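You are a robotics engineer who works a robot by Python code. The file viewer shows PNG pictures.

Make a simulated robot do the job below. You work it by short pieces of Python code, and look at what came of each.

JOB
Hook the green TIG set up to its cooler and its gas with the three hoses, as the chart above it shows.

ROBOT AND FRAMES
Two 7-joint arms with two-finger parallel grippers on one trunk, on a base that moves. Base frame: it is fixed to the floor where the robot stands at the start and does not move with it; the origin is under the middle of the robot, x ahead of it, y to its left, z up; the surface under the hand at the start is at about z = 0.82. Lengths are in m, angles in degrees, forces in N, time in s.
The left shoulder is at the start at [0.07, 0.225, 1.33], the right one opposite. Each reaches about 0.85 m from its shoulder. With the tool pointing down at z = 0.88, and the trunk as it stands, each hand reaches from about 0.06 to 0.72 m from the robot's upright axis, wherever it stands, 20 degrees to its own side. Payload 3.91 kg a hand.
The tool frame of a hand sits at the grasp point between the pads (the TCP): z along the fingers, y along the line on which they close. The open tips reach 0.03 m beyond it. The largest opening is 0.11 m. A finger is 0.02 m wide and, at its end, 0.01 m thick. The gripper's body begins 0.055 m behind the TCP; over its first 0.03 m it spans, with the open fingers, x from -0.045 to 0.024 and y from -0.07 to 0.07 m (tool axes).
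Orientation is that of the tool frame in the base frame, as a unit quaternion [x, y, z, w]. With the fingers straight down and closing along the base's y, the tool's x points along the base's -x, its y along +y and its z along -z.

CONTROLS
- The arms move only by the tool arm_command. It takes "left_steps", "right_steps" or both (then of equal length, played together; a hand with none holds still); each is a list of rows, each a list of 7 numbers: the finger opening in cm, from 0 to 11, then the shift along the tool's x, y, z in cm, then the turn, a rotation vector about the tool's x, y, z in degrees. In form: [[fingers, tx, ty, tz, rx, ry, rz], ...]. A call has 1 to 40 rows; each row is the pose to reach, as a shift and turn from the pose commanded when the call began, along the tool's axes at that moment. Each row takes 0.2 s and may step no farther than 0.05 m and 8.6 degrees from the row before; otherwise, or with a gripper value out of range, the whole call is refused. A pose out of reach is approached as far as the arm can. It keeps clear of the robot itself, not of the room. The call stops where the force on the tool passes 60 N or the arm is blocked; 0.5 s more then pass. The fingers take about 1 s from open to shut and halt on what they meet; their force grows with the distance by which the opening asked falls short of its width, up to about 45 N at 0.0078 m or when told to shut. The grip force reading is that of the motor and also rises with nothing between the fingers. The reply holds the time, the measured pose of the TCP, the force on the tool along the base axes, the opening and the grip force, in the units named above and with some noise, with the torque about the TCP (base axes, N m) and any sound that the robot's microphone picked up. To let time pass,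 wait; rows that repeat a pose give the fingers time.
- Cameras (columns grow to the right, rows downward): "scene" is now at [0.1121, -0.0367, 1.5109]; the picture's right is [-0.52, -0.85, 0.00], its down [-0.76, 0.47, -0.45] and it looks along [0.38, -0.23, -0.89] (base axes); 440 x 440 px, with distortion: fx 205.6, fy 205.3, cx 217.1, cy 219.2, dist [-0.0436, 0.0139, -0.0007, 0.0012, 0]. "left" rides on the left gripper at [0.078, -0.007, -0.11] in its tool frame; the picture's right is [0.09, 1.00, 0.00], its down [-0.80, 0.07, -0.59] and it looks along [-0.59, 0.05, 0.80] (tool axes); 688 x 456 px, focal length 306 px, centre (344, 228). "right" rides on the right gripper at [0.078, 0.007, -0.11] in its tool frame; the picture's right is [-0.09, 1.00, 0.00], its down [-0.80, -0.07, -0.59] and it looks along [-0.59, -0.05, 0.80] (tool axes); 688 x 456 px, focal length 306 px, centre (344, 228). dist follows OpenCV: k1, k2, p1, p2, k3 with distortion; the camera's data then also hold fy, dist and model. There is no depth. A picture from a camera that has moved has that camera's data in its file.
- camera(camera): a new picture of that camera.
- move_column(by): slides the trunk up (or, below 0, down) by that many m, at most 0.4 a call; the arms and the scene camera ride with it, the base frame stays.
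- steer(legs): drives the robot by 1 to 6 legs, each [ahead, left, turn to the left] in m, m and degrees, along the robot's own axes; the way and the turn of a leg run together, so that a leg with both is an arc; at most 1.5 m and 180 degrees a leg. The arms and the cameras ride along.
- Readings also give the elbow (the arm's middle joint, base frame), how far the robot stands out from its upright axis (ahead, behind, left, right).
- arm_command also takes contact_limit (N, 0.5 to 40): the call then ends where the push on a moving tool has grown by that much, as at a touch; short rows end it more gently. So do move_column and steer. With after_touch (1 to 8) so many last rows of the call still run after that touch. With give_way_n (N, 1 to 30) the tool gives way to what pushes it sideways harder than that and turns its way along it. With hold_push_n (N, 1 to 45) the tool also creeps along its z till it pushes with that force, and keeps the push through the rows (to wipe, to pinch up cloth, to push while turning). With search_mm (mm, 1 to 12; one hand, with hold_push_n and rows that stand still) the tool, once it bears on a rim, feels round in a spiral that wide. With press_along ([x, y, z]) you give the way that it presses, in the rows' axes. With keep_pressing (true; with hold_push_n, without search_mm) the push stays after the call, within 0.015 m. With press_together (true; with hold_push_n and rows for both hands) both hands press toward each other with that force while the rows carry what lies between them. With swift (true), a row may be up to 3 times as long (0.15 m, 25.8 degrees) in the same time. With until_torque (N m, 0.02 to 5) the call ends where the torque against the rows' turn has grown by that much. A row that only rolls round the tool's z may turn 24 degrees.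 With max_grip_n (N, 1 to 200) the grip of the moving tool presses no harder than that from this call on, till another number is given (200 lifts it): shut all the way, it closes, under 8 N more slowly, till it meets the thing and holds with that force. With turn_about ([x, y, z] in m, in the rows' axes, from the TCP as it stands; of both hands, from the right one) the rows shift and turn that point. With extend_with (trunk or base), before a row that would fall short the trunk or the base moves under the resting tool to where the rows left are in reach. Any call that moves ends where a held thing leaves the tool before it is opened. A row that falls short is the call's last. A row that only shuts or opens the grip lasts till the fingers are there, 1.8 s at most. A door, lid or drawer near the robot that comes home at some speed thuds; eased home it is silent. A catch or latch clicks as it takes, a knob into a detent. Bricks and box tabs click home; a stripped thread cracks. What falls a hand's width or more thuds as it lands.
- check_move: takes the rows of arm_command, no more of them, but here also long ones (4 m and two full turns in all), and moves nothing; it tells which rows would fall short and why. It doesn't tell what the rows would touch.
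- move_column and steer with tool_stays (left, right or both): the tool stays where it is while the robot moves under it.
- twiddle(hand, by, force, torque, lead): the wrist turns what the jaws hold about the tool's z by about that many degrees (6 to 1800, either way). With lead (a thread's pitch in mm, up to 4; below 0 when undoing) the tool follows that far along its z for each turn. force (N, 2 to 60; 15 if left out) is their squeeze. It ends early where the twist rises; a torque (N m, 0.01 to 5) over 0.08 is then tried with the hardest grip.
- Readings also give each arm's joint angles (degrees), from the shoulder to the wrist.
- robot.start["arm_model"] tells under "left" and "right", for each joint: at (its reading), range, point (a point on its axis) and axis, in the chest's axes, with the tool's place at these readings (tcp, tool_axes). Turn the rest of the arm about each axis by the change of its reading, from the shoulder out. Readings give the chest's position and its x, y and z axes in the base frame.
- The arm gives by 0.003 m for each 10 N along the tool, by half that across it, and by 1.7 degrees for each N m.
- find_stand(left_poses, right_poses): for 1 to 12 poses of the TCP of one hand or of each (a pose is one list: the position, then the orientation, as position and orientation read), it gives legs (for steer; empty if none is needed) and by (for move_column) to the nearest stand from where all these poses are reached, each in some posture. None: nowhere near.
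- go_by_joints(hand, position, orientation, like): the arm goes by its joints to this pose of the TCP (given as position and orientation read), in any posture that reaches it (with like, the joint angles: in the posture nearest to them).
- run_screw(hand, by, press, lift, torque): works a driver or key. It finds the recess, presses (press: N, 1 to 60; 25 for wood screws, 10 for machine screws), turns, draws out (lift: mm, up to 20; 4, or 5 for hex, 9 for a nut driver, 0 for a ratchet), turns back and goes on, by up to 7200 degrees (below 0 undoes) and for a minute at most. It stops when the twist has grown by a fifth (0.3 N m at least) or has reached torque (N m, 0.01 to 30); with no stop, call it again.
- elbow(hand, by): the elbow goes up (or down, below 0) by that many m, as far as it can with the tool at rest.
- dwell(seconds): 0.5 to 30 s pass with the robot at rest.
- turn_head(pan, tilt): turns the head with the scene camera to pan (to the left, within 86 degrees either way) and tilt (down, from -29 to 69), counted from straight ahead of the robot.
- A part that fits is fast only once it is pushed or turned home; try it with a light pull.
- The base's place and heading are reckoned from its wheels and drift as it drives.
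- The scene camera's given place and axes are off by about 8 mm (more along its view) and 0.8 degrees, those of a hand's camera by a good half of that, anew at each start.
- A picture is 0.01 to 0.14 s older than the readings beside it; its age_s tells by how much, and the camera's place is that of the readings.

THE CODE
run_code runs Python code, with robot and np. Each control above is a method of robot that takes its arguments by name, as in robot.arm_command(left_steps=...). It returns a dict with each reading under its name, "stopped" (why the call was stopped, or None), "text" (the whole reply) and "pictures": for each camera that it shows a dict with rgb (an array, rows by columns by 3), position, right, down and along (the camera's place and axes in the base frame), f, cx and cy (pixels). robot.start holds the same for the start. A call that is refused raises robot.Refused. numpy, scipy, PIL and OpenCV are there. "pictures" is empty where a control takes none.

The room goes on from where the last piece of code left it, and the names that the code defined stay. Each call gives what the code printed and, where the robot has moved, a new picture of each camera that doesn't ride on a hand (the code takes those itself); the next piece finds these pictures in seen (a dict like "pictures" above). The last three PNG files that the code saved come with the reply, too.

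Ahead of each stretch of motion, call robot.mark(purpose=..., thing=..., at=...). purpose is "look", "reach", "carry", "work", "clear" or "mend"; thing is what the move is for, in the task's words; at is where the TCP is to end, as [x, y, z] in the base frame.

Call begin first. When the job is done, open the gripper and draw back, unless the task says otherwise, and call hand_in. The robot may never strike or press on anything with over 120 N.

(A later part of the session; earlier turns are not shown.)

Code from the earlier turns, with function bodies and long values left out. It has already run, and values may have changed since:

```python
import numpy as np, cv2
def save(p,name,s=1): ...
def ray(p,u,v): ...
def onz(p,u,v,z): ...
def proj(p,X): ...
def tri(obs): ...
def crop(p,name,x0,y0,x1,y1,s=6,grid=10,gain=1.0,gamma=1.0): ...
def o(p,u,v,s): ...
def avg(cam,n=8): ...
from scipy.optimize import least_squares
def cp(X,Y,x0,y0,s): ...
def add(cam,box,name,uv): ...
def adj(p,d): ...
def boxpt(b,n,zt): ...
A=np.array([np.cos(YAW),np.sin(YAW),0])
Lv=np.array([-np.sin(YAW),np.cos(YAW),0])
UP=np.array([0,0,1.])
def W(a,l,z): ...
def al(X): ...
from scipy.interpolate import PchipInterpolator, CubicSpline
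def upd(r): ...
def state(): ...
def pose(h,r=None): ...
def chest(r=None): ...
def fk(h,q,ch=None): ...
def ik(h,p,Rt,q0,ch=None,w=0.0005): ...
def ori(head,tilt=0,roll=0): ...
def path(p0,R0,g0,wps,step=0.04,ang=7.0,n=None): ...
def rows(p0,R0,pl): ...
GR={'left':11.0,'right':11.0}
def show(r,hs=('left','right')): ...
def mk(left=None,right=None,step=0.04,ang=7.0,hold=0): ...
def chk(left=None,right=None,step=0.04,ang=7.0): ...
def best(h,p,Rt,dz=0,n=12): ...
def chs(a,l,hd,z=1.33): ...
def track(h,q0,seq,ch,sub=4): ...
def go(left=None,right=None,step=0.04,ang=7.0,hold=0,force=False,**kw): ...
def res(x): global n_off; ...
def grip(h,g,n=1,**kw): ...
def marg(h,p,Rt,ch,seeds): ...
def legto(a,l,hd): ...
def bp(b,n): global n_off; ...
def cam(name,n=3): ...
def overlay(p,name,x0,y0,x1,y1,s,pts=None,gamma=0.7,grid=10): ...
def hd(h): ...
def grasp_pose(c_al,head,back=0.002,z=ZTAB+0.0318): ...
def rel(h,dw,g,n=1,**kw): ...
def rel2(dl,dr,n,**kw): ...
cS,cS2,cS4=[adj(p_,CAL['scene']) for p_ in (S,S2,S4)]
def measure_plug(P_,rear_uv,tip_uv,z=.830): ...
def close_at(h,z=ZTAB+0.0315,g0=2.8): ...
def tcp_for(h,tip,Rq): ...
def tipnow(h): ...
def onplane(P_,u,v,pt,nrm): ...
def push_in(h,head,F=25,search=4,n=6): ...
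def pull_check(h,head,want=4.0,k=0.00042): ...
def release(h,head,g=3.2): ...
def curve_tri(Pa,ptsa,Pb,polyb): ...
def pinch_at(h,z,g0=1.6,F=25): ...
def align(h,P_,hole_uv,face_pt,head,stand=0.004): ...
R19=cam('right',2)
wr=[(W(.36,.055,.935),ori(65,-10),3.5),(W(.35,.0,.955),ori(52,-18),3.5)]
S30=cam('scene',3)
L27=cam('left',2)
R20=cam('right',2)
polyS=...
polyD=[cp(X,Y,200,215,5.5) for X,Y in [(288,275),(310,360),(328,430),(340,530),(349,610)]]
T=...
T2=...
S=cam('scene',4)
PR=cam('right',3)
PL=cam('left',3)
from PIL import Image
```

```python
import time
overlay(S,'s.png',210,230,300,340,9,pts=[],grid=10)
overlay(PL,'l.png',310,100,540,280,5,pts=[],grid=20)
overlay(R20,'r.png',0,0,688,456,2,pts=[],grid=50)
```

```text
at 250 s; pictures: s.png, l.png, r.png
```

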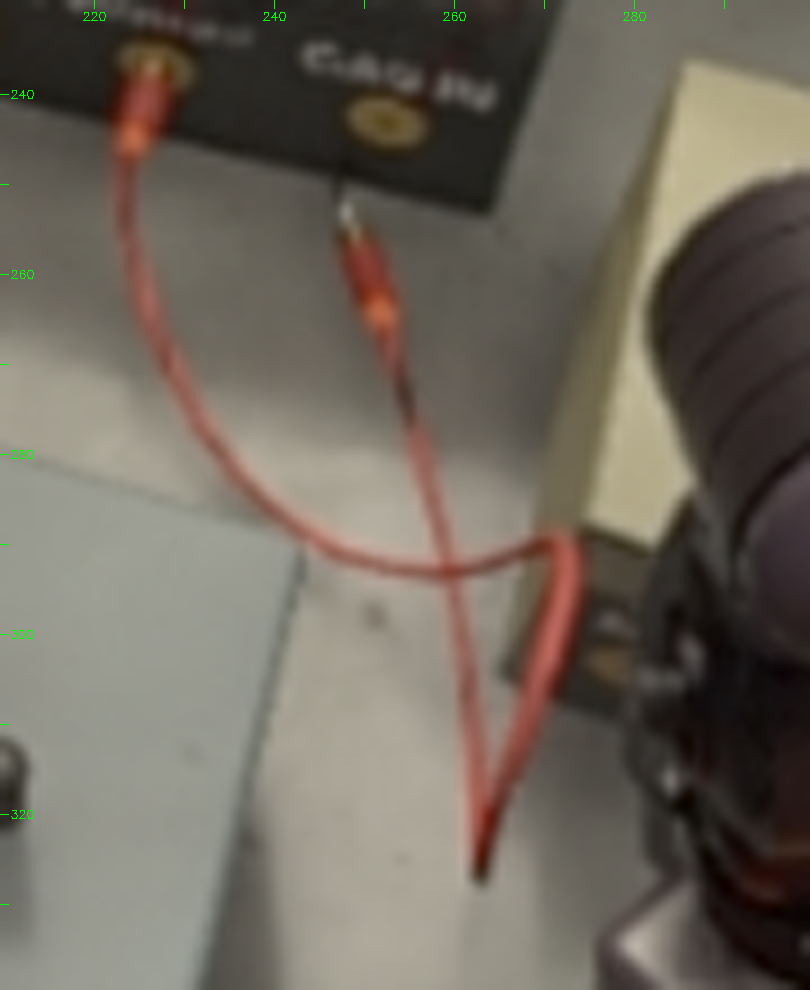

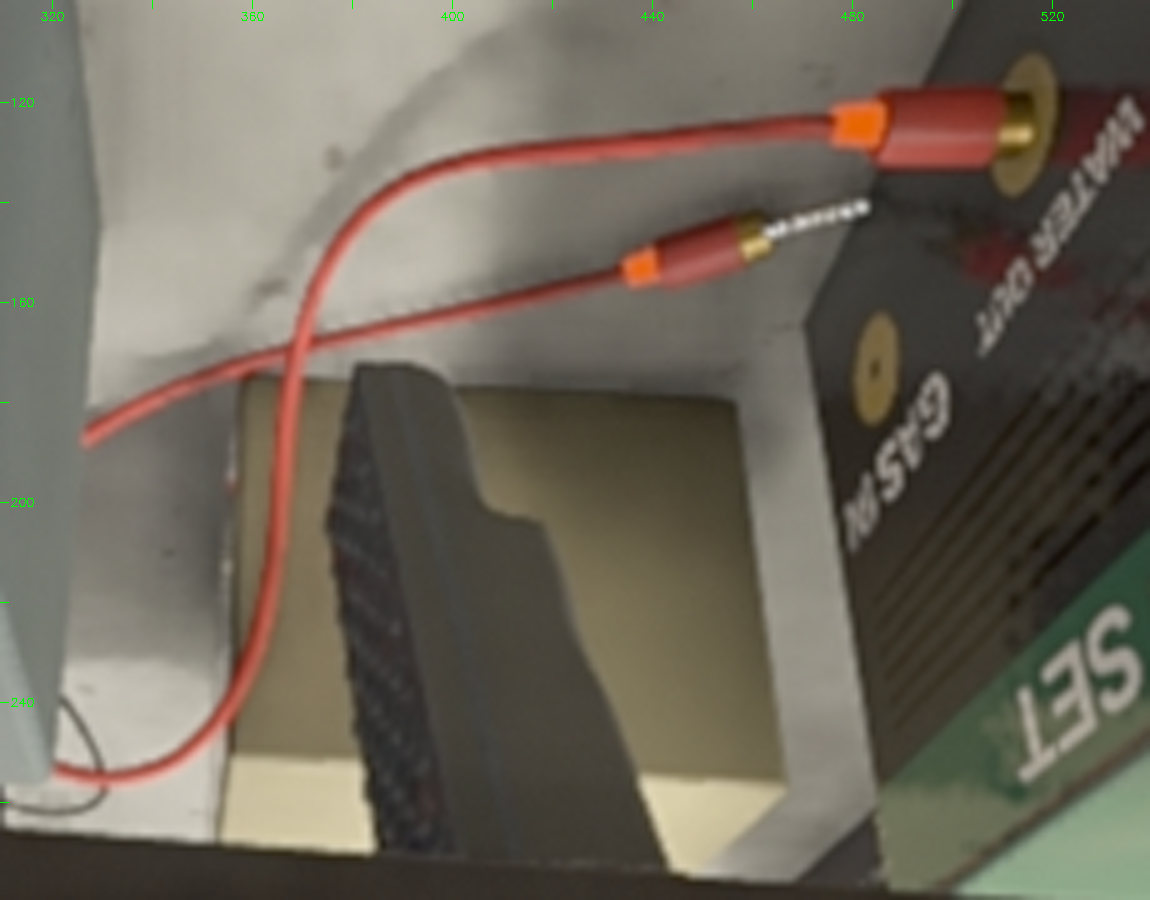

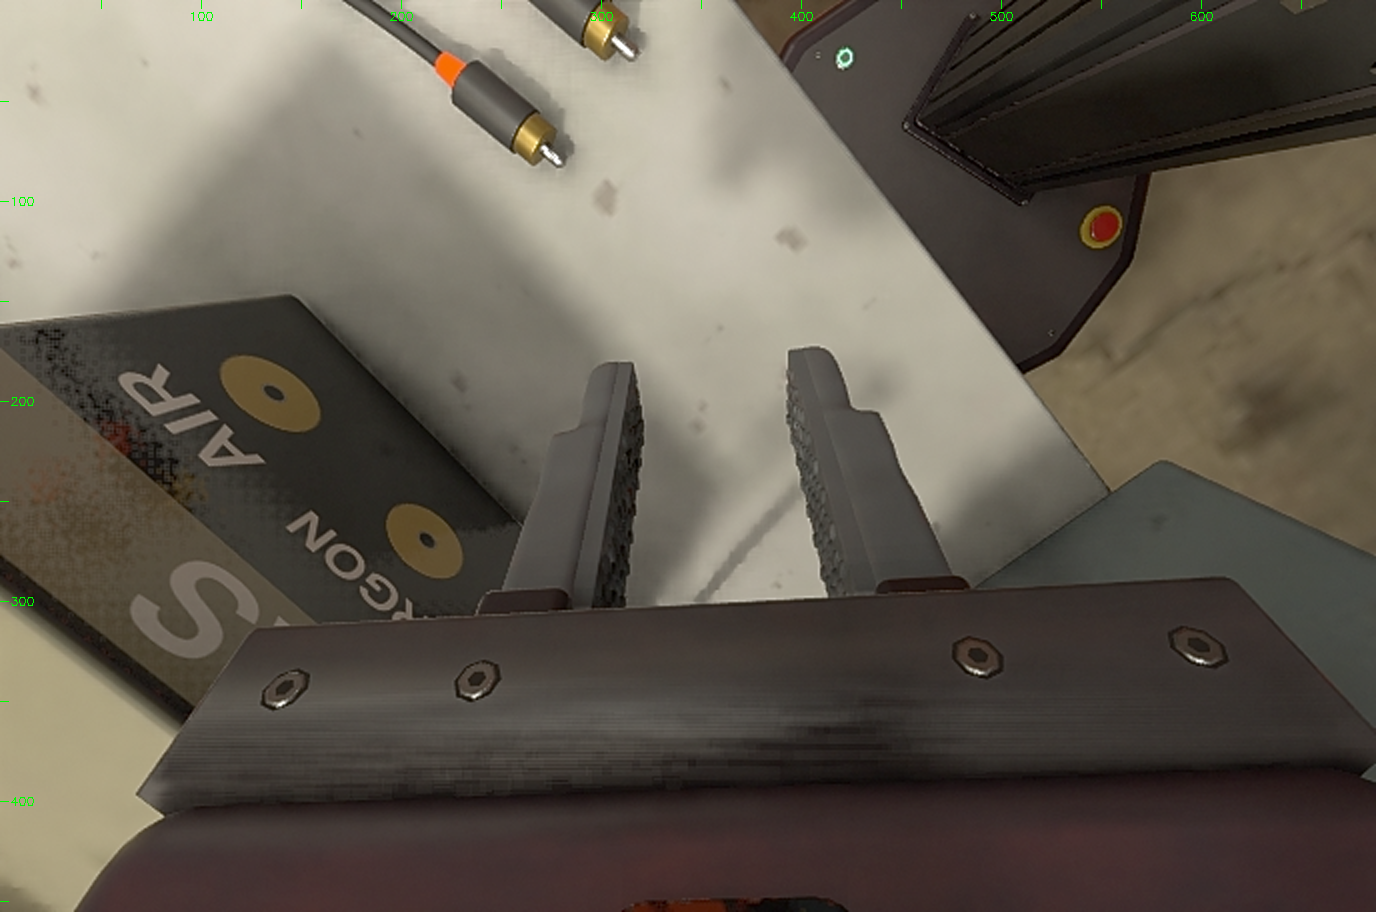

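```python
sA=[cp(x,y,210,230,9) for x,y in [(128,160),(125,220),(150,320),(200,420),(270,505),(340,555),(420,572),(490,565),(560,542),(570,580),(545,670),(510,770),(488,830),(480,880),(482,820),(470,700),(450,570),(420,440),(388,335)]]
lA=[cp(x,y,310,100,5) for x,y in [(830,127),(700,138),(560,150),(470,163),(400,190),(345,245),(312,310),(293,380),(283,480),(270,590),(245,680),(200,745),(150,770),(100,778),(55,770)]]
lD=[cp(x,y,310,100,5) for x,y in [(85,437),(160,398),(240,367),(320,343),(450,315),(620,274)]]
ini=np.array([(0.61,0.273,0.88),(0.55,0.25,0.86),(0.50,0.17,0.86),(0.485,0.11,0.90),(0.46,0.09,0.97),(0.42,0.09,0.99),(0.37,0.09,0.96),(0.36,0.09,0.93),(0.385,0.084,0.89),(0.444,0.091,0.84),(0.486,0.102,0.825),(0.543,0.126,.825),(0.598,0.152,.83)])
def resamp(P_,n):
    s=np.r_[0,np.cumsum(np.linalg.norm(np.diff(P_,axis=0),axis=1))]; return CubicSpline(s,P_)(np.linspace(0,s[-1],n))
def Wn(X): return X[:,0:1]*A+X[:,1:2]*Lv+X[:,2:3]*UP
def dpoly(q,poly):
    a_=poly[:-1];d_=np.diff(poly,axis=0); t=np.clip(((q[:,None]-a_)*d_).sum(2)/(d_**2).sum(1),0,1)
    return np.linalg.norm(q[:,None]-(a_+t[...,None]*d_),axis=2).min(1)
N=26; X0=resamp(ini,N)
def fres(x):
    X=x.reshape(-1,3); D=resamp(X,150); Dw=Wn(D); ps=proj(S,Dw); pl=proj(PL,Dw)
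    seg=np.linalg.norm(np.diff(X,axis=0),axis=1)
    return np.r_[dpoly(np.array(sA),ps)*2,dpoly(np.array(lA),pl[:95]),dpoly(np.array(lD),pl[95:]),dpoly(ps[::6],np.array(sA)),
      (np.diff(X,3,axis=0)*250).ravel(),(seg-seg.mean())*500,(X[0]-ini[0])*300,(X[-1]-ini[-1])*300,np.maximum(0,0.824-X[:,2])*1000]
sol=least_squares(fres,X0.ravel(),max_nfev=60); XR=sol.x.reshape(-1,3); sR=np.r_[0,np.cumsum(np.linalg.norm(np.diff(XR,axis=0),axis=1))]
for s_,x_ in zip(sR,XR): print(round(s_,3),x_.round(3))
print(np.abs(sol.fun[:40]).round(1))
```

```text
0.0 [0.614 0.271 0.883]
0.031 [0.585 0.261 0.877]
0.062 [0.56  0.247 0.867]
0.094 [0.538 0.228 0.855]
0.125 [0.52  0.205 0.844]
0.156 [0.505 0.178 0.84 ]
0.186 [0.494 0.15  0.844]
0.216 [0.488 0.124 0.858]
0.247 [0.487 0.103 0.881]
0.278 [0.485 0.09  0.91 ]
0.31 [0.479 0.084 0.94 ]
0.34 [0.467 0.083 0.968]
0.369 [0.444 0.085 0.986]
0.398 [0.417 0.088 0.989]
0.427 [0.392 0.091 0.975]
0.456 [0.377 0.091 0.949]
0.487 [0.376 0.087 0.919]
0.518 [0.385 0.083 0.89 ]
0.548 [0.403 0.082 0.865]
0.579 [0.428 0.084 0.846]
0.61 [0.456 0.09  0.835]
0.641 [0.485 0.099 0.829]
0.672 [0.514 0.11  0.827]
0.703 [0.542 0.122 0.827]
0.734 [0.57  0.136 0.829]
0.765 [0.597 0.151 0.831]
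[0.4 0.6 0.2 0.2 0.3 1.1 0.4 0.1 0.3 0.1 0.1 0.1 0.3 0.2 0.2 0.  0.1 0.
 0.1 0.8 0.4 0.2 0.2 0.3 0.5 0.8 0.3 0.2 0.2 0.1 0.6 0.  0.  0.  0.3 0.1
 0.  0.1 0.2 0.1]
at 250 s; pictures: none, as the robot has not moved
```

```python
qL=state()['left_joint angles']; qR=state()['right_joint angles']
def lp(phi,tau):
    Rq=ori(180+phi,-tau); p=W(0.384,0.084,0.893)-0.012*Rq.apply([0,0,1]); return p,Rq
def seqL(phi,tau):
    p,Rq=lp(phi,tau); z=Rq.apply([0,0,1])
    return [(W(0.34,0.05,1.13),ori(180+phi,-tau/2)),(p-0.07*z,Rq),(p,Rq),(W(0.33,0.04,1.10),ori(210,-25)),(W(0.41,0.08,1.25),ori(215,5))]
def seqR(psi):
    Rq=ori(180+psi,-68); p=W(0.36,0.03,0.975); z=hd(psi)
    return [(W(0.25,-0.2,1.02),ori(120+psi,-30)),(p-0.1*z,Rq),(p,Rq),(W(0.27,0.0,0.98),ori(170,-20)),(W(0.2,0.05,0.96),ori(90,15))]
t0=time.time()
for st in [(-0.02,0.12,18),(-0.1,0.05,10),(-0.1,-0.05,10),(-0.2,0.05,0),(-0.2,0.12,0),(-0.2,0.2,-10)]:
    ch=chs(*st,1.33); print('STAND',st)
    for phi,tau in [(30,55),(20,45)]:
        o_=track('left',qL,seqL(phi,tau),ch,sub=2); print(' L',phi,tau,[(a_,b_) for a_,b_,_ in o_],o_[2][2],'elbow',al(fk('left',o_[2][2],ch)[2][3]).round(2))
    for psi in (20,70):
        o_=track('right',qR,seqR(psi),ch,sub=2); print(' R',psi,[(a_,b_) for a_,b_,_ in o_],o_[2][2],'elbow',al(fk('right',o_[2][2],ch)[2][3]).round(2))
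    print(time.time()-t0)
```

```text
STAND (-0.02, 0.12, 18)
 L 30 55 [(np.float64(2.7), 1), (np.float64(6.4), 1), (np.float64(0.0), 9), (np.float64(3.6), 1), (np.float64(11.7), 1)] [44, -13, -105, 74, -25, -100, -43] elbow [0.19 0.34 1.12]
 L 20 45 [(np.float64(1.0), 1), (np.float64(4.3), 1), (np.float64(2.6), 6), (np.float64(3.6), 1), (np.float64(11.7), 1)] [47, -16, -97, 72, -78, -86, -5] elbow [0.21 0.32 1.14]
 R 20 [(np.float64(7.0), 1), (np.float64(2.3), 8), (np.float64(0.0), 11), (np.float64(2.6), 1), (np.float64(2.0), 1)] [-30, 56, -53, 132, 62, -16, -161] elbow [ 0.12 -0.32  1.17]
 R 70 [(np.float64(9.6), 1), (np.float64(15.5), 1), (np.float64(13.6), 1), (np.float64(3.2), 1), (np.float64(2.0), 1)] [80, 26, -146, 136, -83, -114, 15] elbow [ 0.41 -0.1   1.27]
2.4401872158050537
STAND (-0.1, 0.05, 10)
 L 30 55 [(np.float64(0.0), 8), (np.float64(3.9), 1), (np.float64(2.4), 1), (np.float64(0.0), 7), (np.float64(0.0), 12)] [72, -22, -128, 65, -83, -52, 35] elbow [0.21 0.2  1.24]
 L 20 45 [(np.float64(0.0), 13), (np.float64(0.0), 1), (np.float64(0.0), 11), (np.float64(0.0), 7), (np.float64(0.0), 12)] [75, -10, -119, 79, -72, -53, 16] elbow [0.22 0.27 1.25]
 R 20 [(np.float64(1.4), 1), (np.float64(0.0), 5), (np.float64(0.2), 1), (np.float64(0.0), 15), (np.float64(0.0), 14)] [90, 2, -146, 115, -83, -87, 47] elbow [ 0.31 -0.1   1.31]
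 R 70 [(np.float64(2.2), 1), (np.float64(2.0), 19), (np.float64(0.0), 27), (np.float64(0.0), 3), (np.float64(0.0), 14)] [69, 64, -120, 111, 16, 8, -121] elbow [ 0.19 -0.39  1.27]
5.54592490196228
STAND (-0.1, -0.05, 10)
 L 30 55 [(np.float64(0.0), 21), (np.float64(1.1), 1), (np.float64(0.0), 2), (np.float64(0.0), 14), (np.float64(0.0), 15)] [79, -9, -132, 82, -82, -54, 41] elbow [0.22 0.17 1.26]
 L 20 45 [(np.float64(0.0), 19), (np.float64(0.0), 9), (np.float64(0.0), 21), (np.float64(0.0), 18), (np.float64(0.0), 15)] [82, 6, -126, 94, -62, -54, 11] elbow [0.22 0.25 1.28]
 R 20 [(np.float64(0.0), 3), (np.float64(4.3), 1), (np.float64(2.0), 7), (np.float64(0.0), 17), (np.float64(0.0), 27)] [92, -10, -140, 104, -76, -74, 38] elbow [ 0.29 -0.14  1.33]
 R 70 [(np.float64(2.6), 1), (np.float64(0.0), 27), (np.float64(0.0), 36), (np.float64(0.0), 8), (np.float64(0.0), 14)] [30, 49, -69, 108, -8, -4, -134] elbow [ 0.16 -0.45  1.15]
8.781862735748291
STAND (-0.2, 0.05, 0)
 L 30 55 [(np.float64(0.0), 16), (np.float64(0.1), 1), (np.float64(0.0), 11), (np.float64(0.0), 14), (np.float64(0.5), 1)] [70, -8, -115, 56, -72, -58, 14] elbow [0.15 0.22 1.22]
 L 20 45 [(np.float64(0.0), 20), (np.float64(0.0), 12), (np.float64(0.0), 21), (np.float64(0.0), 9), (np.float64(0.5), 1)] [80, -1, -122, 70, -61, -44, 6] elbow [0.17 0.25 1.27]
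 R 20 [(np.float64(0.0), 11), (np.float64(2.5), 1), (np.float64(0.0), 14), (np.float64(0.0), 12), (np.float64(0.0), 23)] [79, 27, -133, 100, 31, -51, -89] elbow [ 0.14 -0.3   1.27]
 R 70 [(np.float64(0.0), 16), (np.float64(0.0), 25), (np.float64(0.0), 29), (np.float64(0.0), 8), (np.float64(0.0), 21)] [74, 40, -117, 85, 11, 19, -108] elbow [ 0.1  -0.35  1.26]
12.276265382766724
STAND (-0.2, 0.12, 0)
 L 30 55 [(np.float64(0.0), 3), (np.float64(0.1), 3), (np.float64(0.0), 14), (np.float64(0.0), 1), (np.float64(5.6), 1)] [56, -9, -93, 50, -44, -81, -28] elbow [0.12 0.28 1.17]
 L 20 45 [(np.float64(0.0), 9), (np.float64(0.0), 4), (np.float64(0.0), 14), (np.float64(0.0), 5), (np.float64(1.2), 1)] [70, -9, -109, 56, -62, -52, -6] elbow [0.15 0.28 1.22]
 R 20 [(np.float64(0.0), 12), (np.float64(0.0), 11), (np.float64(0.0), 28), (np.float64(0.0), 13), (np.float64(0.0), 23)] [67, 45, -119, 104, 32, -39, -105] elbow [ 0.08 -0.3   1.23]
 R 70 [(np.float64(0.0), 19), (np.float64(0.0), 27), (np.float64(0.0), 31), (np.float64(0.0), 16), (np.float64(0.0), 23)] [74, 48, -116, 85, 9, 27, -111] elbow [ 0.08 -0.31  1.26]
15.730137586593628
STAND (-0.2, 0.2, -10)
 L 30 55 [(np.float64(0.0), 1), (np.float64(1.1), 2), (np.float64(0.0), 12), (np.float64(0.2), 1), (np.float64(3.0), 1)] [54, -11, -86, 43, -37, -85, -33] elbow [0.13 0.29 1.16]
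 L 20 45 [(np.float64(0.0), 7), (np.float64(0.0), 1), (np.float64(0.0), 10), (np.float64(0.0), 2), (np.float64(1.2), 1)] [69, -12, -106, 46, -67, -52, -1] elbow [0.16 0.28 1.22]
 R 20 [(np.float64(0.0), 19), (np.float64(0.0), 22), (np.float64(0.0), 30), (np.float64(0.0), 18), (np.float64(0.0), 24)] [69, 44, -117, 98, 24, -26, -102] elbow [ 0.   -0.26  1.24]
 R 70 [(np.float64(0.0), 21), (np.float64(0.0), 30), (np.float64(0.0), 33), (np.float64(0.0), 22), (np.float64(0.0), 24)] [73, 40, -114, 73, 5, 40, -113] elbow [ 0.03 -0.25  1.25]
19.3074152469635
at 250 s; pictures: none, as the robot has not moved
```

```python
def seqL(phi,tau):
    p,Rq=lp(phi,tau); z=Rq.apply([0,0,1])
    return [(W(0.33,0.06,1.12),ori(180+phi,-tau/2)),(p-0.06*z,Rq),(p,Rq),(W(0.34,0.05,1.10),ori(205,-20)),(W(0.39,0.07,1.24),ori(215,5)),(W(0.39,0.08,1.10),ori(200,0))]
def seqR(psi):
    Rq=ori(180+psi,-68); p=W(0.36,0.04,0.985); z=hd(psi)
    return [(W(0.2,-0.2,1.02),ori(150,-20)),(W(0.25,-0.12,1.0),ori(180+psi,-45)),(p-0.08*z,Rq),(p,Rq),(W(0.27,0.0,0.98),ori(190,-20)),(W(0.17,0.02,0.95),ori(90,15)),(W(0.15,0.02,0.93),ori(30,22))]
for st in [(-0.15,0,5,1.33),(-0.15,0,5,1.40),(-0.18,0,0,1.40),(-0.15,-0.05,10,1.40),(-0.15,0.0,-5,1.40),(-0.18,-0.04,10,1.36)]:
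    ch=chs(*st); print('STAND',st)
    for phi,tau in [(20,45),(15,40)]:
        o_=track('left',qL,seqL(phi,tau),ch,sub=3); print(' L',phi,tau,[(float(a_),b_) for a_,b_,_ in o_],o_[2][2],'elbow',al(fk('left',o_[2][2],ch)[2][3]).round(2))
    for psi in (45,70):
        o_=track('right',qR,seqR(psi),ch,sub=4); print(' R',psi,[(float(a_),b_) for a_,b_,_ in o_],o_[3][2],o_[4][2],o_[-1][2],'elbow',al(fk('right',o_[3][2],ch)[2][3]).round(2))
```

```text
STAND (-0.15, 0, 5, 1.33)
 L 20 45 [(0.0, 23), (0.0, 11), (0.0, 21), (0.0, 20), (0.0, 14), (0.0, 20)] [81, 2, -124, 83, -62, -49, 10] elbow [0.2  0.25 1.27]
 L 15 40 [(0.0, 24), (0.0, 19), (0.0, 24), (0.0, 21), (0.0, 14), (0.0, 20)] [83, 7, -123, 86, -56, -45, -1] elbow [0.2  0.28 1.28]
 R 45 [(0.0, 2), (0.1, 8), (0.0, 25), (0.0, 36), (0.0, 9), (0.0, 24), (0.0, 9)] [55, 45, -102, 107, 19, -25, -118] [84, 23, -104, 112, -75, -31, -7] [65, 22, -103, 122, -75, -52, 160] elbow [ 0.14 -0.4   1.2 ]
 R 70 [(0.0, 2), (0.0, 16), (0.0, 37), (0.0, 44), (0.0, 8), (0.0, 24), (0.0, 9)] [49, 48, -83, 99, -8, 6, -126] [83, 23, -103, 112, -75, -31, -7] [65, 22, -103, 122, -75, -52, 160] elbow [ 0.12 -0.41  1.19]
STAND (-0.15, 0, 5, 1.4)
 L 20 45 [(0.0, 22), (0.0, 18), (0.0, 23), (0.0, 10), (0.0, 18), (0.0, 21)] [70, 3, -123, 72, -48, -54, -5] elbow [0.18 0.25 1.29]
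 L 15 40 [(0.0, 23), (0.0, 21), (0.0, 24), (0.0, 17), (0.0, 18), (0.0, 21)] [72, 7, -123, 76, -43, -49, -13] elbow [0.18 0.28 1.3 ]
 R 45 [(0.0, 11), (0.0, 18), (0.0, 27), (0.0, 33), (0.0, 13), (0.0, 26), (0.0, 30)] [56, 37, -114, 95, 30, -20, -115] [66, 25, -96, 104, -70, -44, -22] [42, 31, -93, 114, -48, -63, 118] elbow [ 0.16 -0.36  1.25]
 R 70 [(0.0, 11), (0.0, 24), (0.0, 32), (0.0, 35), (0.0, 16), (0.0, 26), (0.0, 30)] [60, 40, -111, 87, 14, 10, -117] [71, 24, -102, 104, -68, -41, -19] [42, 31, -93, 114, -48, -64, 118] elbow [ 0.16 -0.38  1.27]
STAND (-0.18, 0, 0, 1.4)
 L 20 45 [(0.0, 21), (0.0, 20), (0.0, 23), (0.0, 18), (0.0, 16), (0.0, 20)] [71, 7, -123, 71, -47, -52, -5] elbow [0.17 0.25 1.29]
 L 15 40 [(0.0, 22), (0.0, 22), (0.0, 24), (0.0, 12), (0.0, 16), (0.0, 20)] [73, 11, -123, 74, -42, -47, -14] elbow [0.17 0.27 1.3 ]
 R 45 [(0.0, 17), (0.0, 21), (0.0, 27), (0.0, 32), (0.0, 15), (0.0, 25), (0.0, 33)] [60, 29, -114, 86, 24, -17, -109] [66, 19, -94, 95, -68, -41, -32] [47, 26, -94, 108, -51, -57, 117] elbow [ 0.12 -0.35  1.26]
 R 70 [(0.0, 17), (0.0, 24), (0.0, 33), (0.0, 36), (0.0, 19), (0.0, 24), (0.0, 33)] [62, 30, -110, 77, 10, 16, -115] [72, 18, -102, 96, -65, -37, -28] [45, 26, -92, 108, -51, -58, 115] elbow [ 0.13 -0.36  1.27]
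STAND (-0.15, -0.05, 10, 1.4)
 L 20 45 [(0.0, 23), (0.0, 21), (0.0, 23), (0.0, 13), (0.0, 17), (0.0, 21)] [70, 7, -123, 74, -39, -54, -17] elbow [0.15 0.25 1.29]
 L 15 40 [(0.0, 24), (0.0, 21), (0.0, 24), (0.0, 10), (0.0, 17), (0.0, 21)] [72, 10, -123, 77, -36, -47, -24] elbow [0.15 0.27 1.3 ]
 R 45 [(0.0, 10), (0.0, 16), (0.0, 27), (0.0, 33), (0.0, 5), (0.0, 24), (0.0, 28)] [55, 35, -114, 94, 33, -26, -115] [57, 22, -86, 100, -79, -50, -19] [39, 25, -88, 109, -56, -67, 126] elbow [ 0.19 -0.38  1.25]
 R 70 [(0.0, 10), (0.0, 20), (0.0, 30), (0.0, 34), (0.0, 13), (0.0, 27), (0.0, 28)] [61, 38, -113, 88, 17, 4, -115] [72, 19, -103, 101, -70, -40, -11] [39, 25, -89, 109, -56, -67, 126] elbow [ 0.2  -0.39  1.27]
STAND (-0.15, 0.0, -5, 1.4)
 L 20 45 [(0.0, 19), (0.0, 12), (0.0, 23), (0.0, 10), (0.0, 18), (0.0, 21)] [71, 14, -123, 80, -53, -57, 5] elbow [0.22 0.25 1.29]
 L 15 40 [(0.0, 21), (0.0, 21), (0.0, 23), (0.0, 17), (0.0, 17), (0.0, 21)] [72, 19, -123, 84, -46, -53, -7] elbow [0.22 0.28 1.3 ]
 R 45 [(0.0, 15), (0.0, 19), (0.0, 27), (0.0, 32), (0.0, 13), (0.0, 23), (0.0, 33)] [58, 26, -115, 88, 24, -17, -112] [64, 14, -94, 96, -70, -43, -31] [43, 23, -94, 108, -51, -61, 113] elbow [ 0.12 -0.36  1.25]
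 R 70 [(0.0, 15), (0.0, 23), (0.0, 32), (0.0, 35), (0.0, 17), (0.0, 25), (0.0, 33)] [62, 26, -111, 79, 9, 14, -117] [71, 13, -102, 96, -66, -38, -26] [44, 22, -95, 108, -51, -61, 114] elbow [ 0.13 -0.36  1.26]
STAND (-0.18, -0.04, 10, 1.36)
 L 20 45 [(0.0, 23), (0.0, 21), (0.0, 24), (0.0, 13), (0.0, 9), (0.0, 19)] [76, 4, -123, 73, -46, -49, -11] elbow [0.14 0.25 1.28]
 L 15 40 [(0.0, 24), (0.0, 22), (0.0, 24), (0.0, 16), (0.0, 9), (0.0, 19)] [78, 7, -123, 76, -42, -42, -19] elbow [0.14 0.27 1.29]
 R 45 [(0.0, 9), (0.0, 14), (0.0, 26), (0.0, 32), (0.0, 7), (0.0, 24), (0.0, 12)] [63, 38, -114, 98, 26, -27, -109] [73, 23, -96, 102, -76, -37, -14] [52, 24, -91, 112, -71, -58, 145] elbow [ 0.17 -0.38  1.24]
 R 70 [(0.0, 9), (0.0, 21), (0.0, 30), (0.0, 34), (0.0, 13), (0.0, 28), (0.0, 14)] [67, 41, -113, 90, 13, 6, -111] [82, 21, -105, 103, -70, -31, -10] [56, 24, -96, 113, -70, -56, 148] elbow [ 0.18 -0.39  1.26]
at 250 s; pictures: none, as the robot has not moved
```

```python
robot.mark(purpose='reach',thing='red hose',at=[float(v) for v in lp(20,45)[0]])
r=upd(robot.move_column(by=0.07)); print(r['stopped'],r['chest position'])
leg=legto(-0.17,0.0,0); print(leg)
r=upd(robot.steer(legs=[leg])); show(r); print(r['robot x, y, heading'],al(np.array(r['chest position'])))
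S=cam('scene',4); PL=cam('left',3)
overlay(S,'s.png',60,60,400,400,3,pts=list(Wn(XR)),grid=50)
overlay(PL,'l.png',0,0,688,456,2,pts=list(Wn(XR)),grid=50)
```

```text
None [0.1255, 0.0827, 1.3973]
[-0.2703617468521867, -0.07635852886401333, -18.2]
t 254.1 stopped: None
left al [0.3003 0.1849 1.1712] x [ 0.377  0.798 -0.47 ] z [-0.201 -0.425 -0.883] F(al) [ 0.5  0.2 -0.1] T [ 0.   -0.03 -0.02] open 0.0359 grip 0.0 
   q [104.5, 52.0, -106.9, 97.8, -72.3, 34.2, 23.7] elbow [0.0999 0.4499 1.4436]
right al [ 0.0493 -0.1944  1.025 ] x [-0.787 -0.535  0.307] z [-0.253 -0.174 -0.952] F(al) [-0.2 -0.4  0.6] T [-0.02 -0.02  0.03] open 0.0351 grip 0.0 
   q [92.7, 40.6, -124.0, 135.7, -74.9, -5.9, 148.0] elbow [ 0.1441 -0.4053  1.3996]
TEXT: ['stops so far: 1, the hardest at 62 N']
[-0.1528, 0.0557, -20.0] [-0.1604 -0.0005  1.3968]
at 254 s; pictures: scene, s.png, l.png
```

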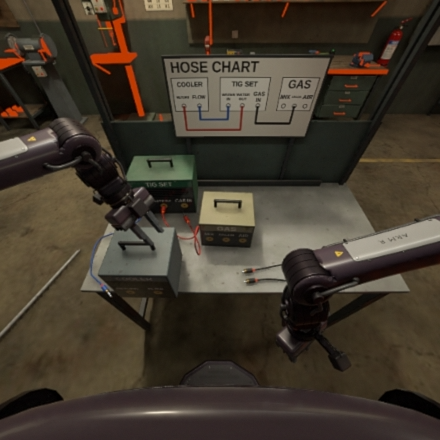

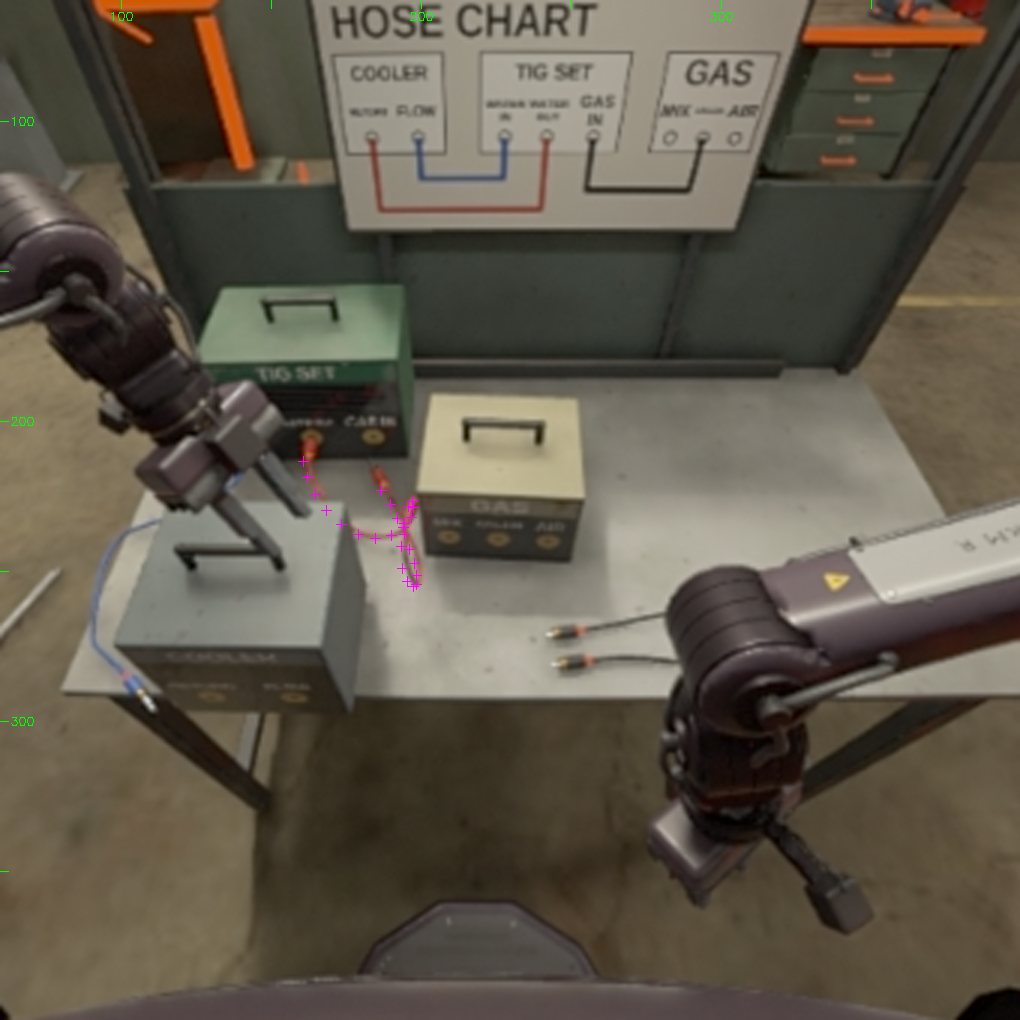

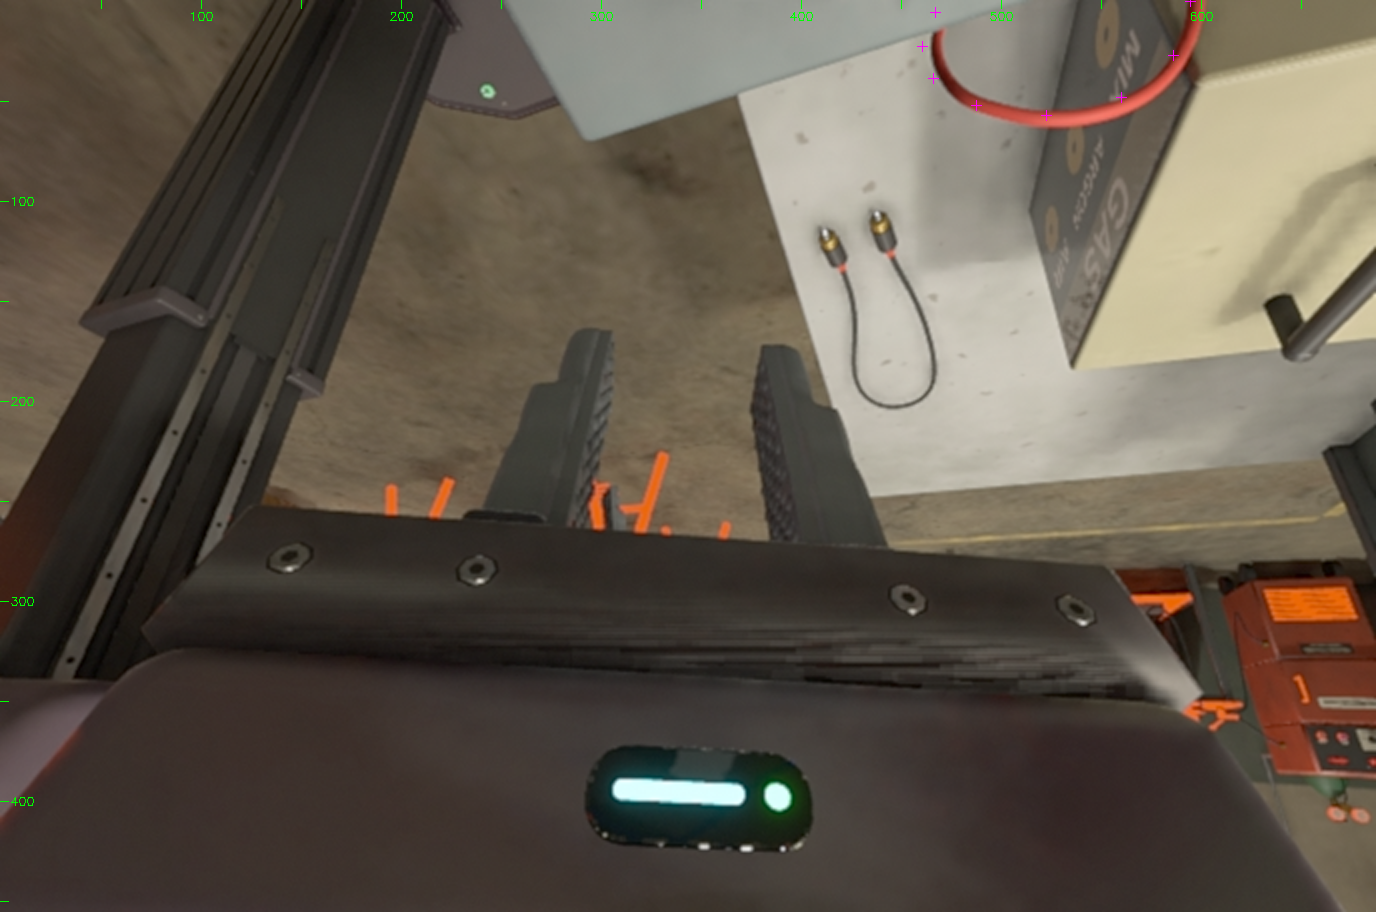

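```python
BOXES={'cooler':[0.237,0.425,0.163,0.379,0.82,1.015],'chandle':[0.32,0.342,0.21,0.335,1.0,1.062],'gas':[0.466,0.65,-0.14,0.08,0.82,0.975],'ghandle':[0.55,0.57,-0.085,0.03,0.97,1.02],
       'tig':[0.66,0.83,0.117,0.413,0.82,1.037],'table':[0.26,0.86,-0.735,0.549,0.78,0.821]}
def hand_pts(g,h):
    g=g/200; pts=[]
    for s_ in (1,-1):
        for x_ in (-.01,.01):
            for z_,t_ in ((.03,.01),(0,.016),(-.055,.024)): pts.append((x_,s_*(g+t_),z_,0))
    for x_ in (-.045,.024):
        for y_ in np.linspace(-.07,.07,5):
            for z_ in (-.055,-.085): pts.append((x_,y_,z_,0))
    pts+= [(0,0,-.12,.045),(0,0,-.16,.045),(0,0,-.19,.055),(0.092,0.007*(1 if h=='right' else -1),-.122,.028),(0.06,0,-.125,.015)]
    return np.array(pts)
def clear(h,pl,skip=()):
    best={}
    for i,(p,Rq,g) in enumerate(pl):
        hp=hand_pts(g,h); X=al(p+Rq.apply(hp[:,:3]))
        for nm,b in BOXES.items():
            if nm in skip: continue
            lo=np.array(b[0::2]);hi=np.array(b[1::2]); d=np.linalg.norm(np.maximum(0,np.maximum(lo-X,X-hi)),axis=1)-hp[:,3]
            if d.min()<best.get(nm,(9,))[0]: best[nm]=(round(float(d.min()),3),i,int(d.argmin()))
    return {k:v for k,v in best.items() if v[0]<0.06}
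def plan(left=None,right=None,step=0.04,ang=7.0):
    a,pl=mk(left,right,step,ang)
    print(len(list(a.values())[0]),'rows;',robot.check_move(**a)['text'])
    for h in pl: print(h,clear(h,pl[h]))
pP,RP=lp(20,45); zP=RP.apply([0,0,1])
wl=[(W(0.31,0.075,1.12),ori(212,-12),3.6),(W(0.315,0.058,1.02),ori(200,-38),3.6),(pP-0.06*zP,RP,3.6)]
wr=[(W(0.14,-0.22,1.03),ori(130,-25),4.5),(W(0.22,-0.17,1.0),ori(215,-45),5)]
plan(left=wl,right=wr)
print(clear('left',[(pP,RP,3.6)]))
```

```text
29 rows; right hand would fall short: row 29 (row 29: the arm would meet the robot's body; short by 0.002 m and 220.0 degrees; another posture of the arm reaches the last pose; with extend_with the robot looks for a place from which the rows are in reach)
left {'cooler': (0.038, 28, 22)}
right {}
{'cooler': (0.024, 0, 22), 'gas': (0.054, 0, 3), 'table': (0.052, 0, 0)}
at 254 s; pictures: scene
```

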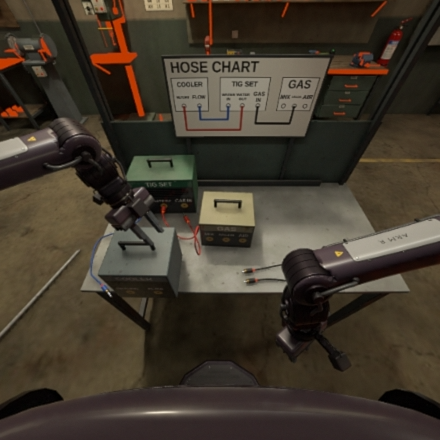

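```python
wr=[(W(0.14,-0.22,1.03),ori(120,-22),4.5),(W(0.22,-0.18,1.0),ori(195,-38),5)]
plan(left=wl,right=wr)
r=go(left=wl,right=wr)
S=cam('scene',4); PL=cam('left',3); PR=cam('right',3)
overlay(S,'s.png',100,140,340,340,4,pts=list(Wn(XR)),grid=20)
overlay(PL,'l.png',0,0,688,456,2,pts=list(Wn(XR)),grid=50)
overlay(PR,'r.png',0,0,688,456,2,pts=list(Wn(XR)),grid=50)
```

```text
26 rows; every row is in reach
left {'cooler': (0.038, 25, 22)}
right {}
t 260.3 stopped: None
left al [0.3365 0.064  0.944 ] x [0.663 0.239 0.709] z [ 0.666  0.244 -0.705] F(al) [-0.5 -0.3  0.7] T [ 0.    0.   -0.01] open 0.0359 grip 0.0 
   q [82.7, -1.1, -132.2, 86.0, -66.4, -46.9, 26.8] elbow [0.1989 0.2065 1.3433]
right al [ 0.2217 -0.1812  1.0012] x [0.766 0.197 0.612] z [ 0.591  0.158 -0.791] F(al) [-0.1 -0.4  0.7] T [0.03 0.03 0.04] open 0.0495 grip 0.0 
   q [92.2, 61.6, -145.4, 131.2, 0.8, -48.7, -78.8] elbow [ 0.0599 -0.4812  1.3842]
TEXT: ["left joints allow a turn about the tool's z of: [210.0, -350.0]", "right joints allow a turn about the tool's z of: [270.0, -90.0]", 'stops so far: 1, the hardest at 62 N']
at 260 s; pictures: scene, s.png, l.png, r.png
```

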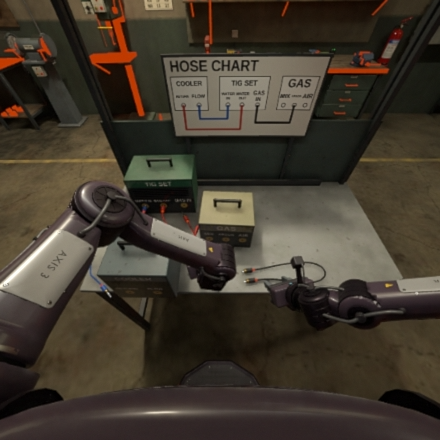

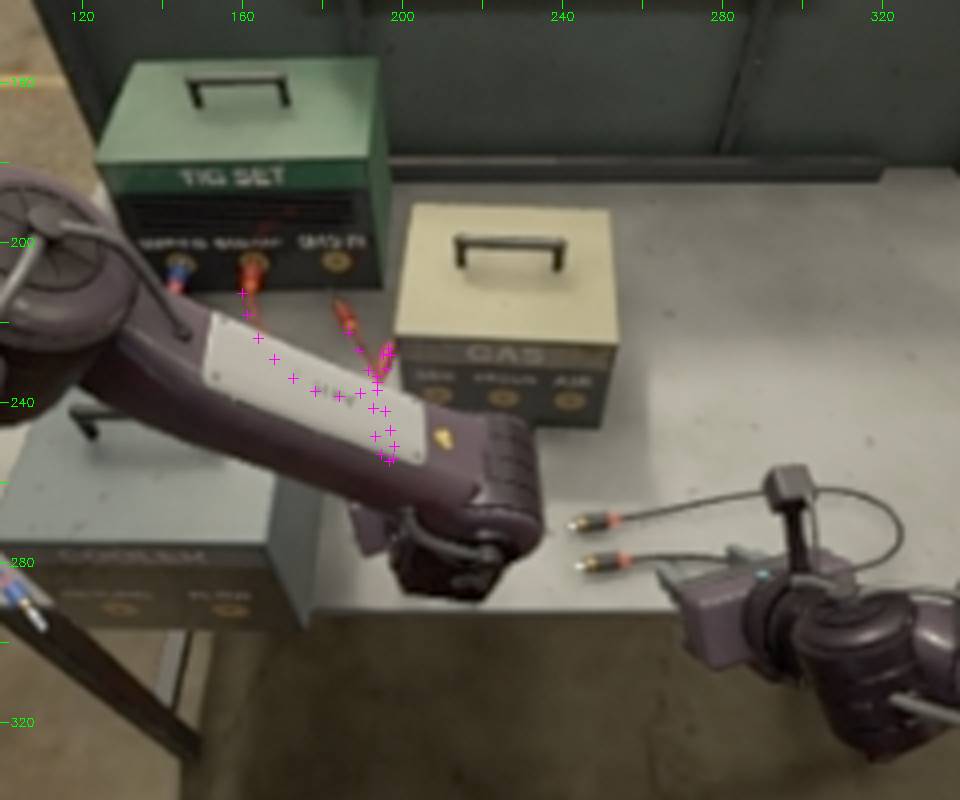

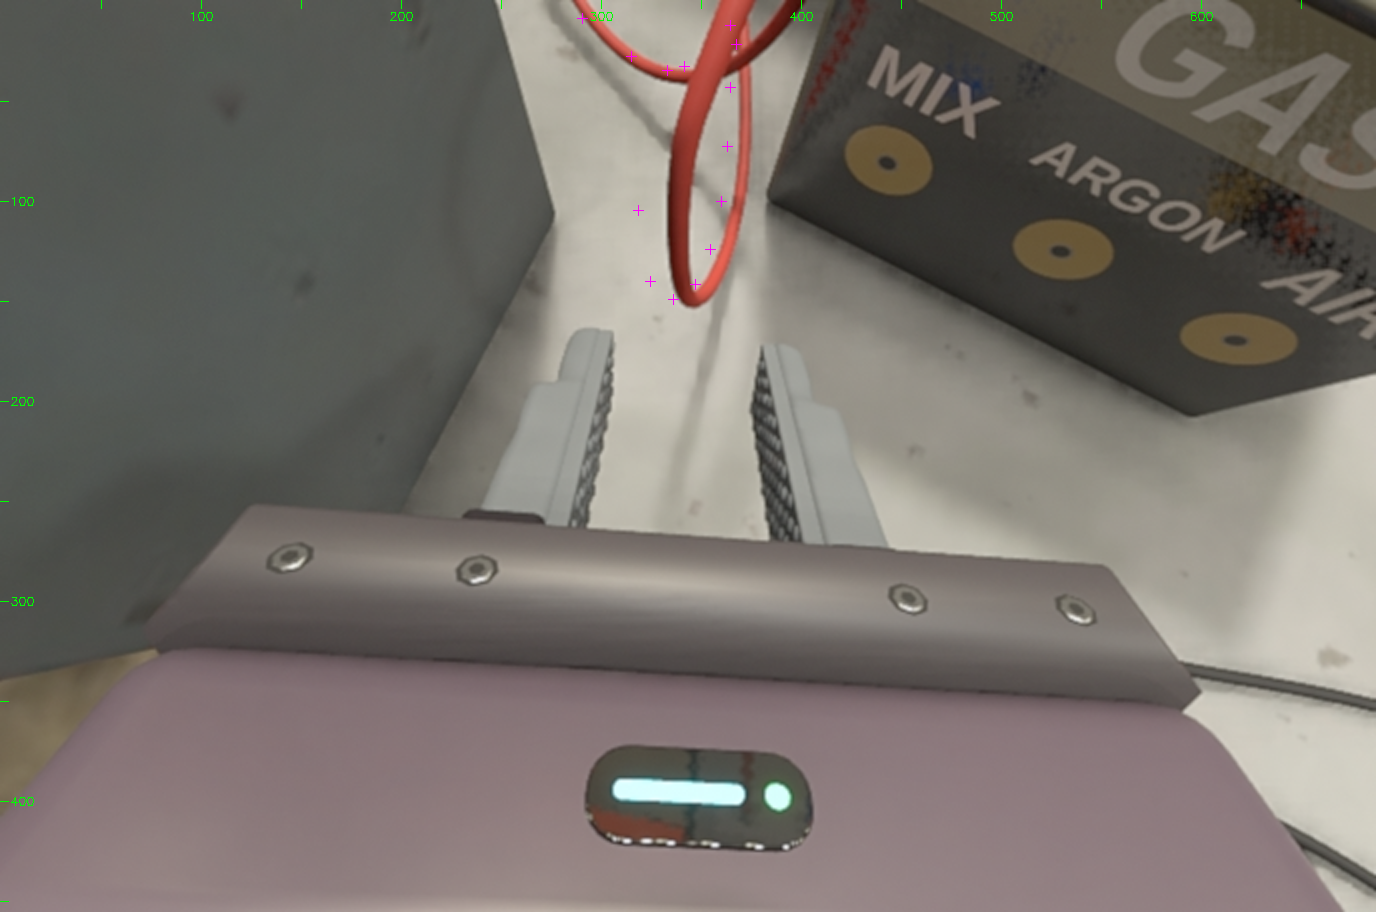

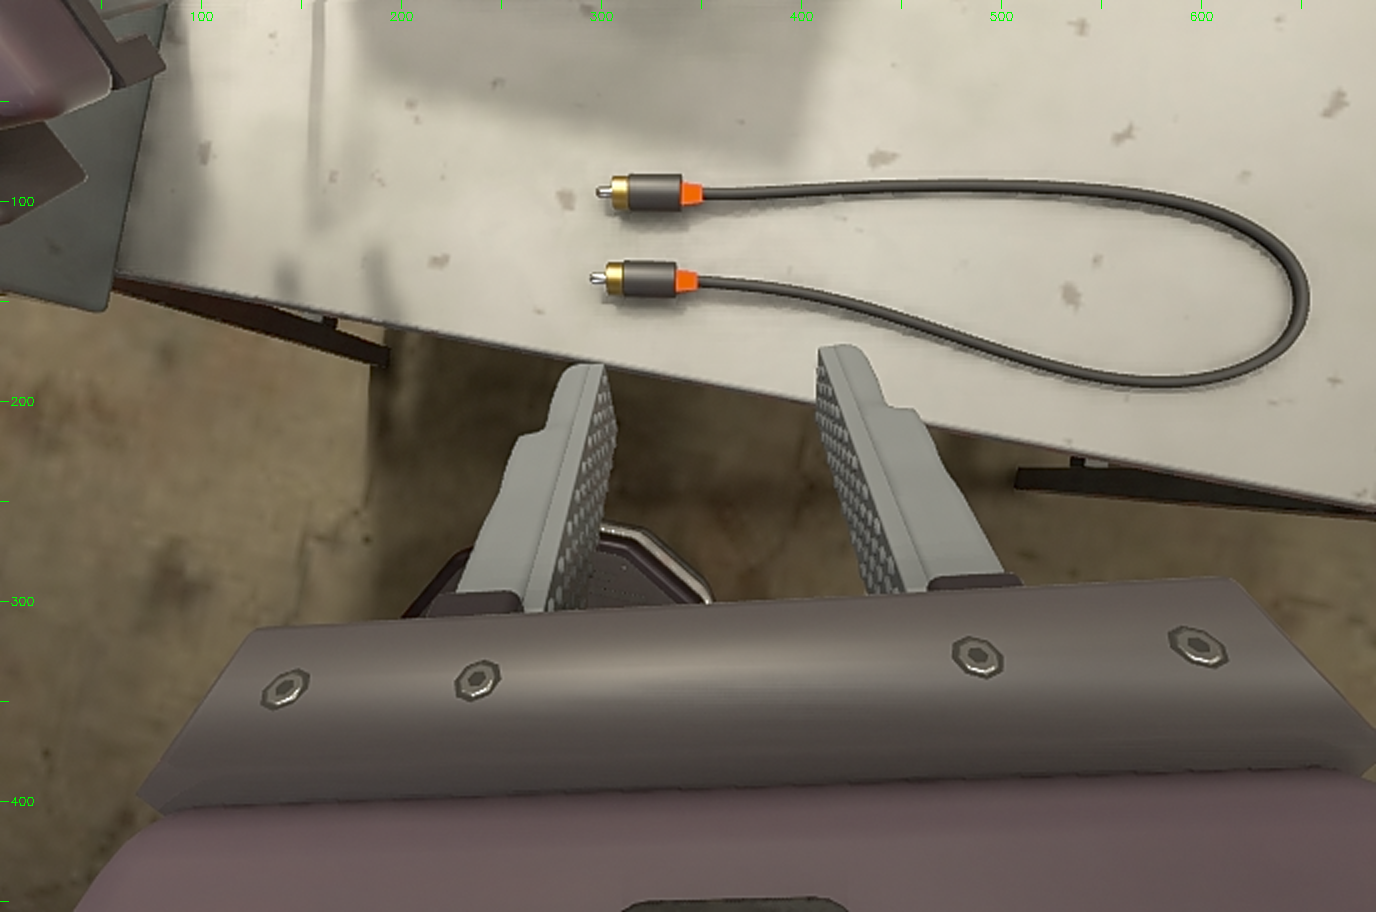

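```python
PRblack=PR
tgt=pP+W(0.004,-0.004,0)
r=go(left=[(tgt,RP,2.4)],step=0.025)
r=upd(robot.arm_command(left_steps=[[0,0,0,0,0,0,0]],max_grip_n=25)); GR['left']=0; show(r,['left'])
PL=cam('left',3); overlay(PL,'l.png',150,0,550,330,3,pts=[],grid=50)
```

```text
t 262.2 stopped: None
left al [0.3793 0.0793 0.8999] x [0.669 0.246 0.702] z [ 0.66   0.239 -0.713] F(al) [-0.4  0.4  0.9] T [ 0.02 -0.02 -0.02] open 0.0235 grip 0.0 
   q [74.5, 4.5, -128.5, 73.8, -50.9, -49.5, 4.5] elbow [0.1901 0.2332 1.3041]
TEXT: ["left joints allow a turn about the tool's z of: [190.0, -340.0]", 'stops so far: 1, the hardest at 62 N']
t 263.7 stopped: None
left al [0.3799 0.0771 0.9   ] x [0.667 0.244 0.704] z [ 0.661  0.243 -0.71 ] F(al) [ 0.2 -0.  -0.5] T [-0.01  0.03  0.  ] open 0.005 grip 44.9 
   q [74.4, 4.3, -128.5, 73.5, -51.0, -49.7, 4.4] elbow [0.1916 0.2358 1.3052]
TEXT: ["left joints allow a turn about the tool's z of: [190.0, -340.0]", 'stops so far: 1, the hardest at 62 N']
at 264 s; pictures: scene, l.png
```

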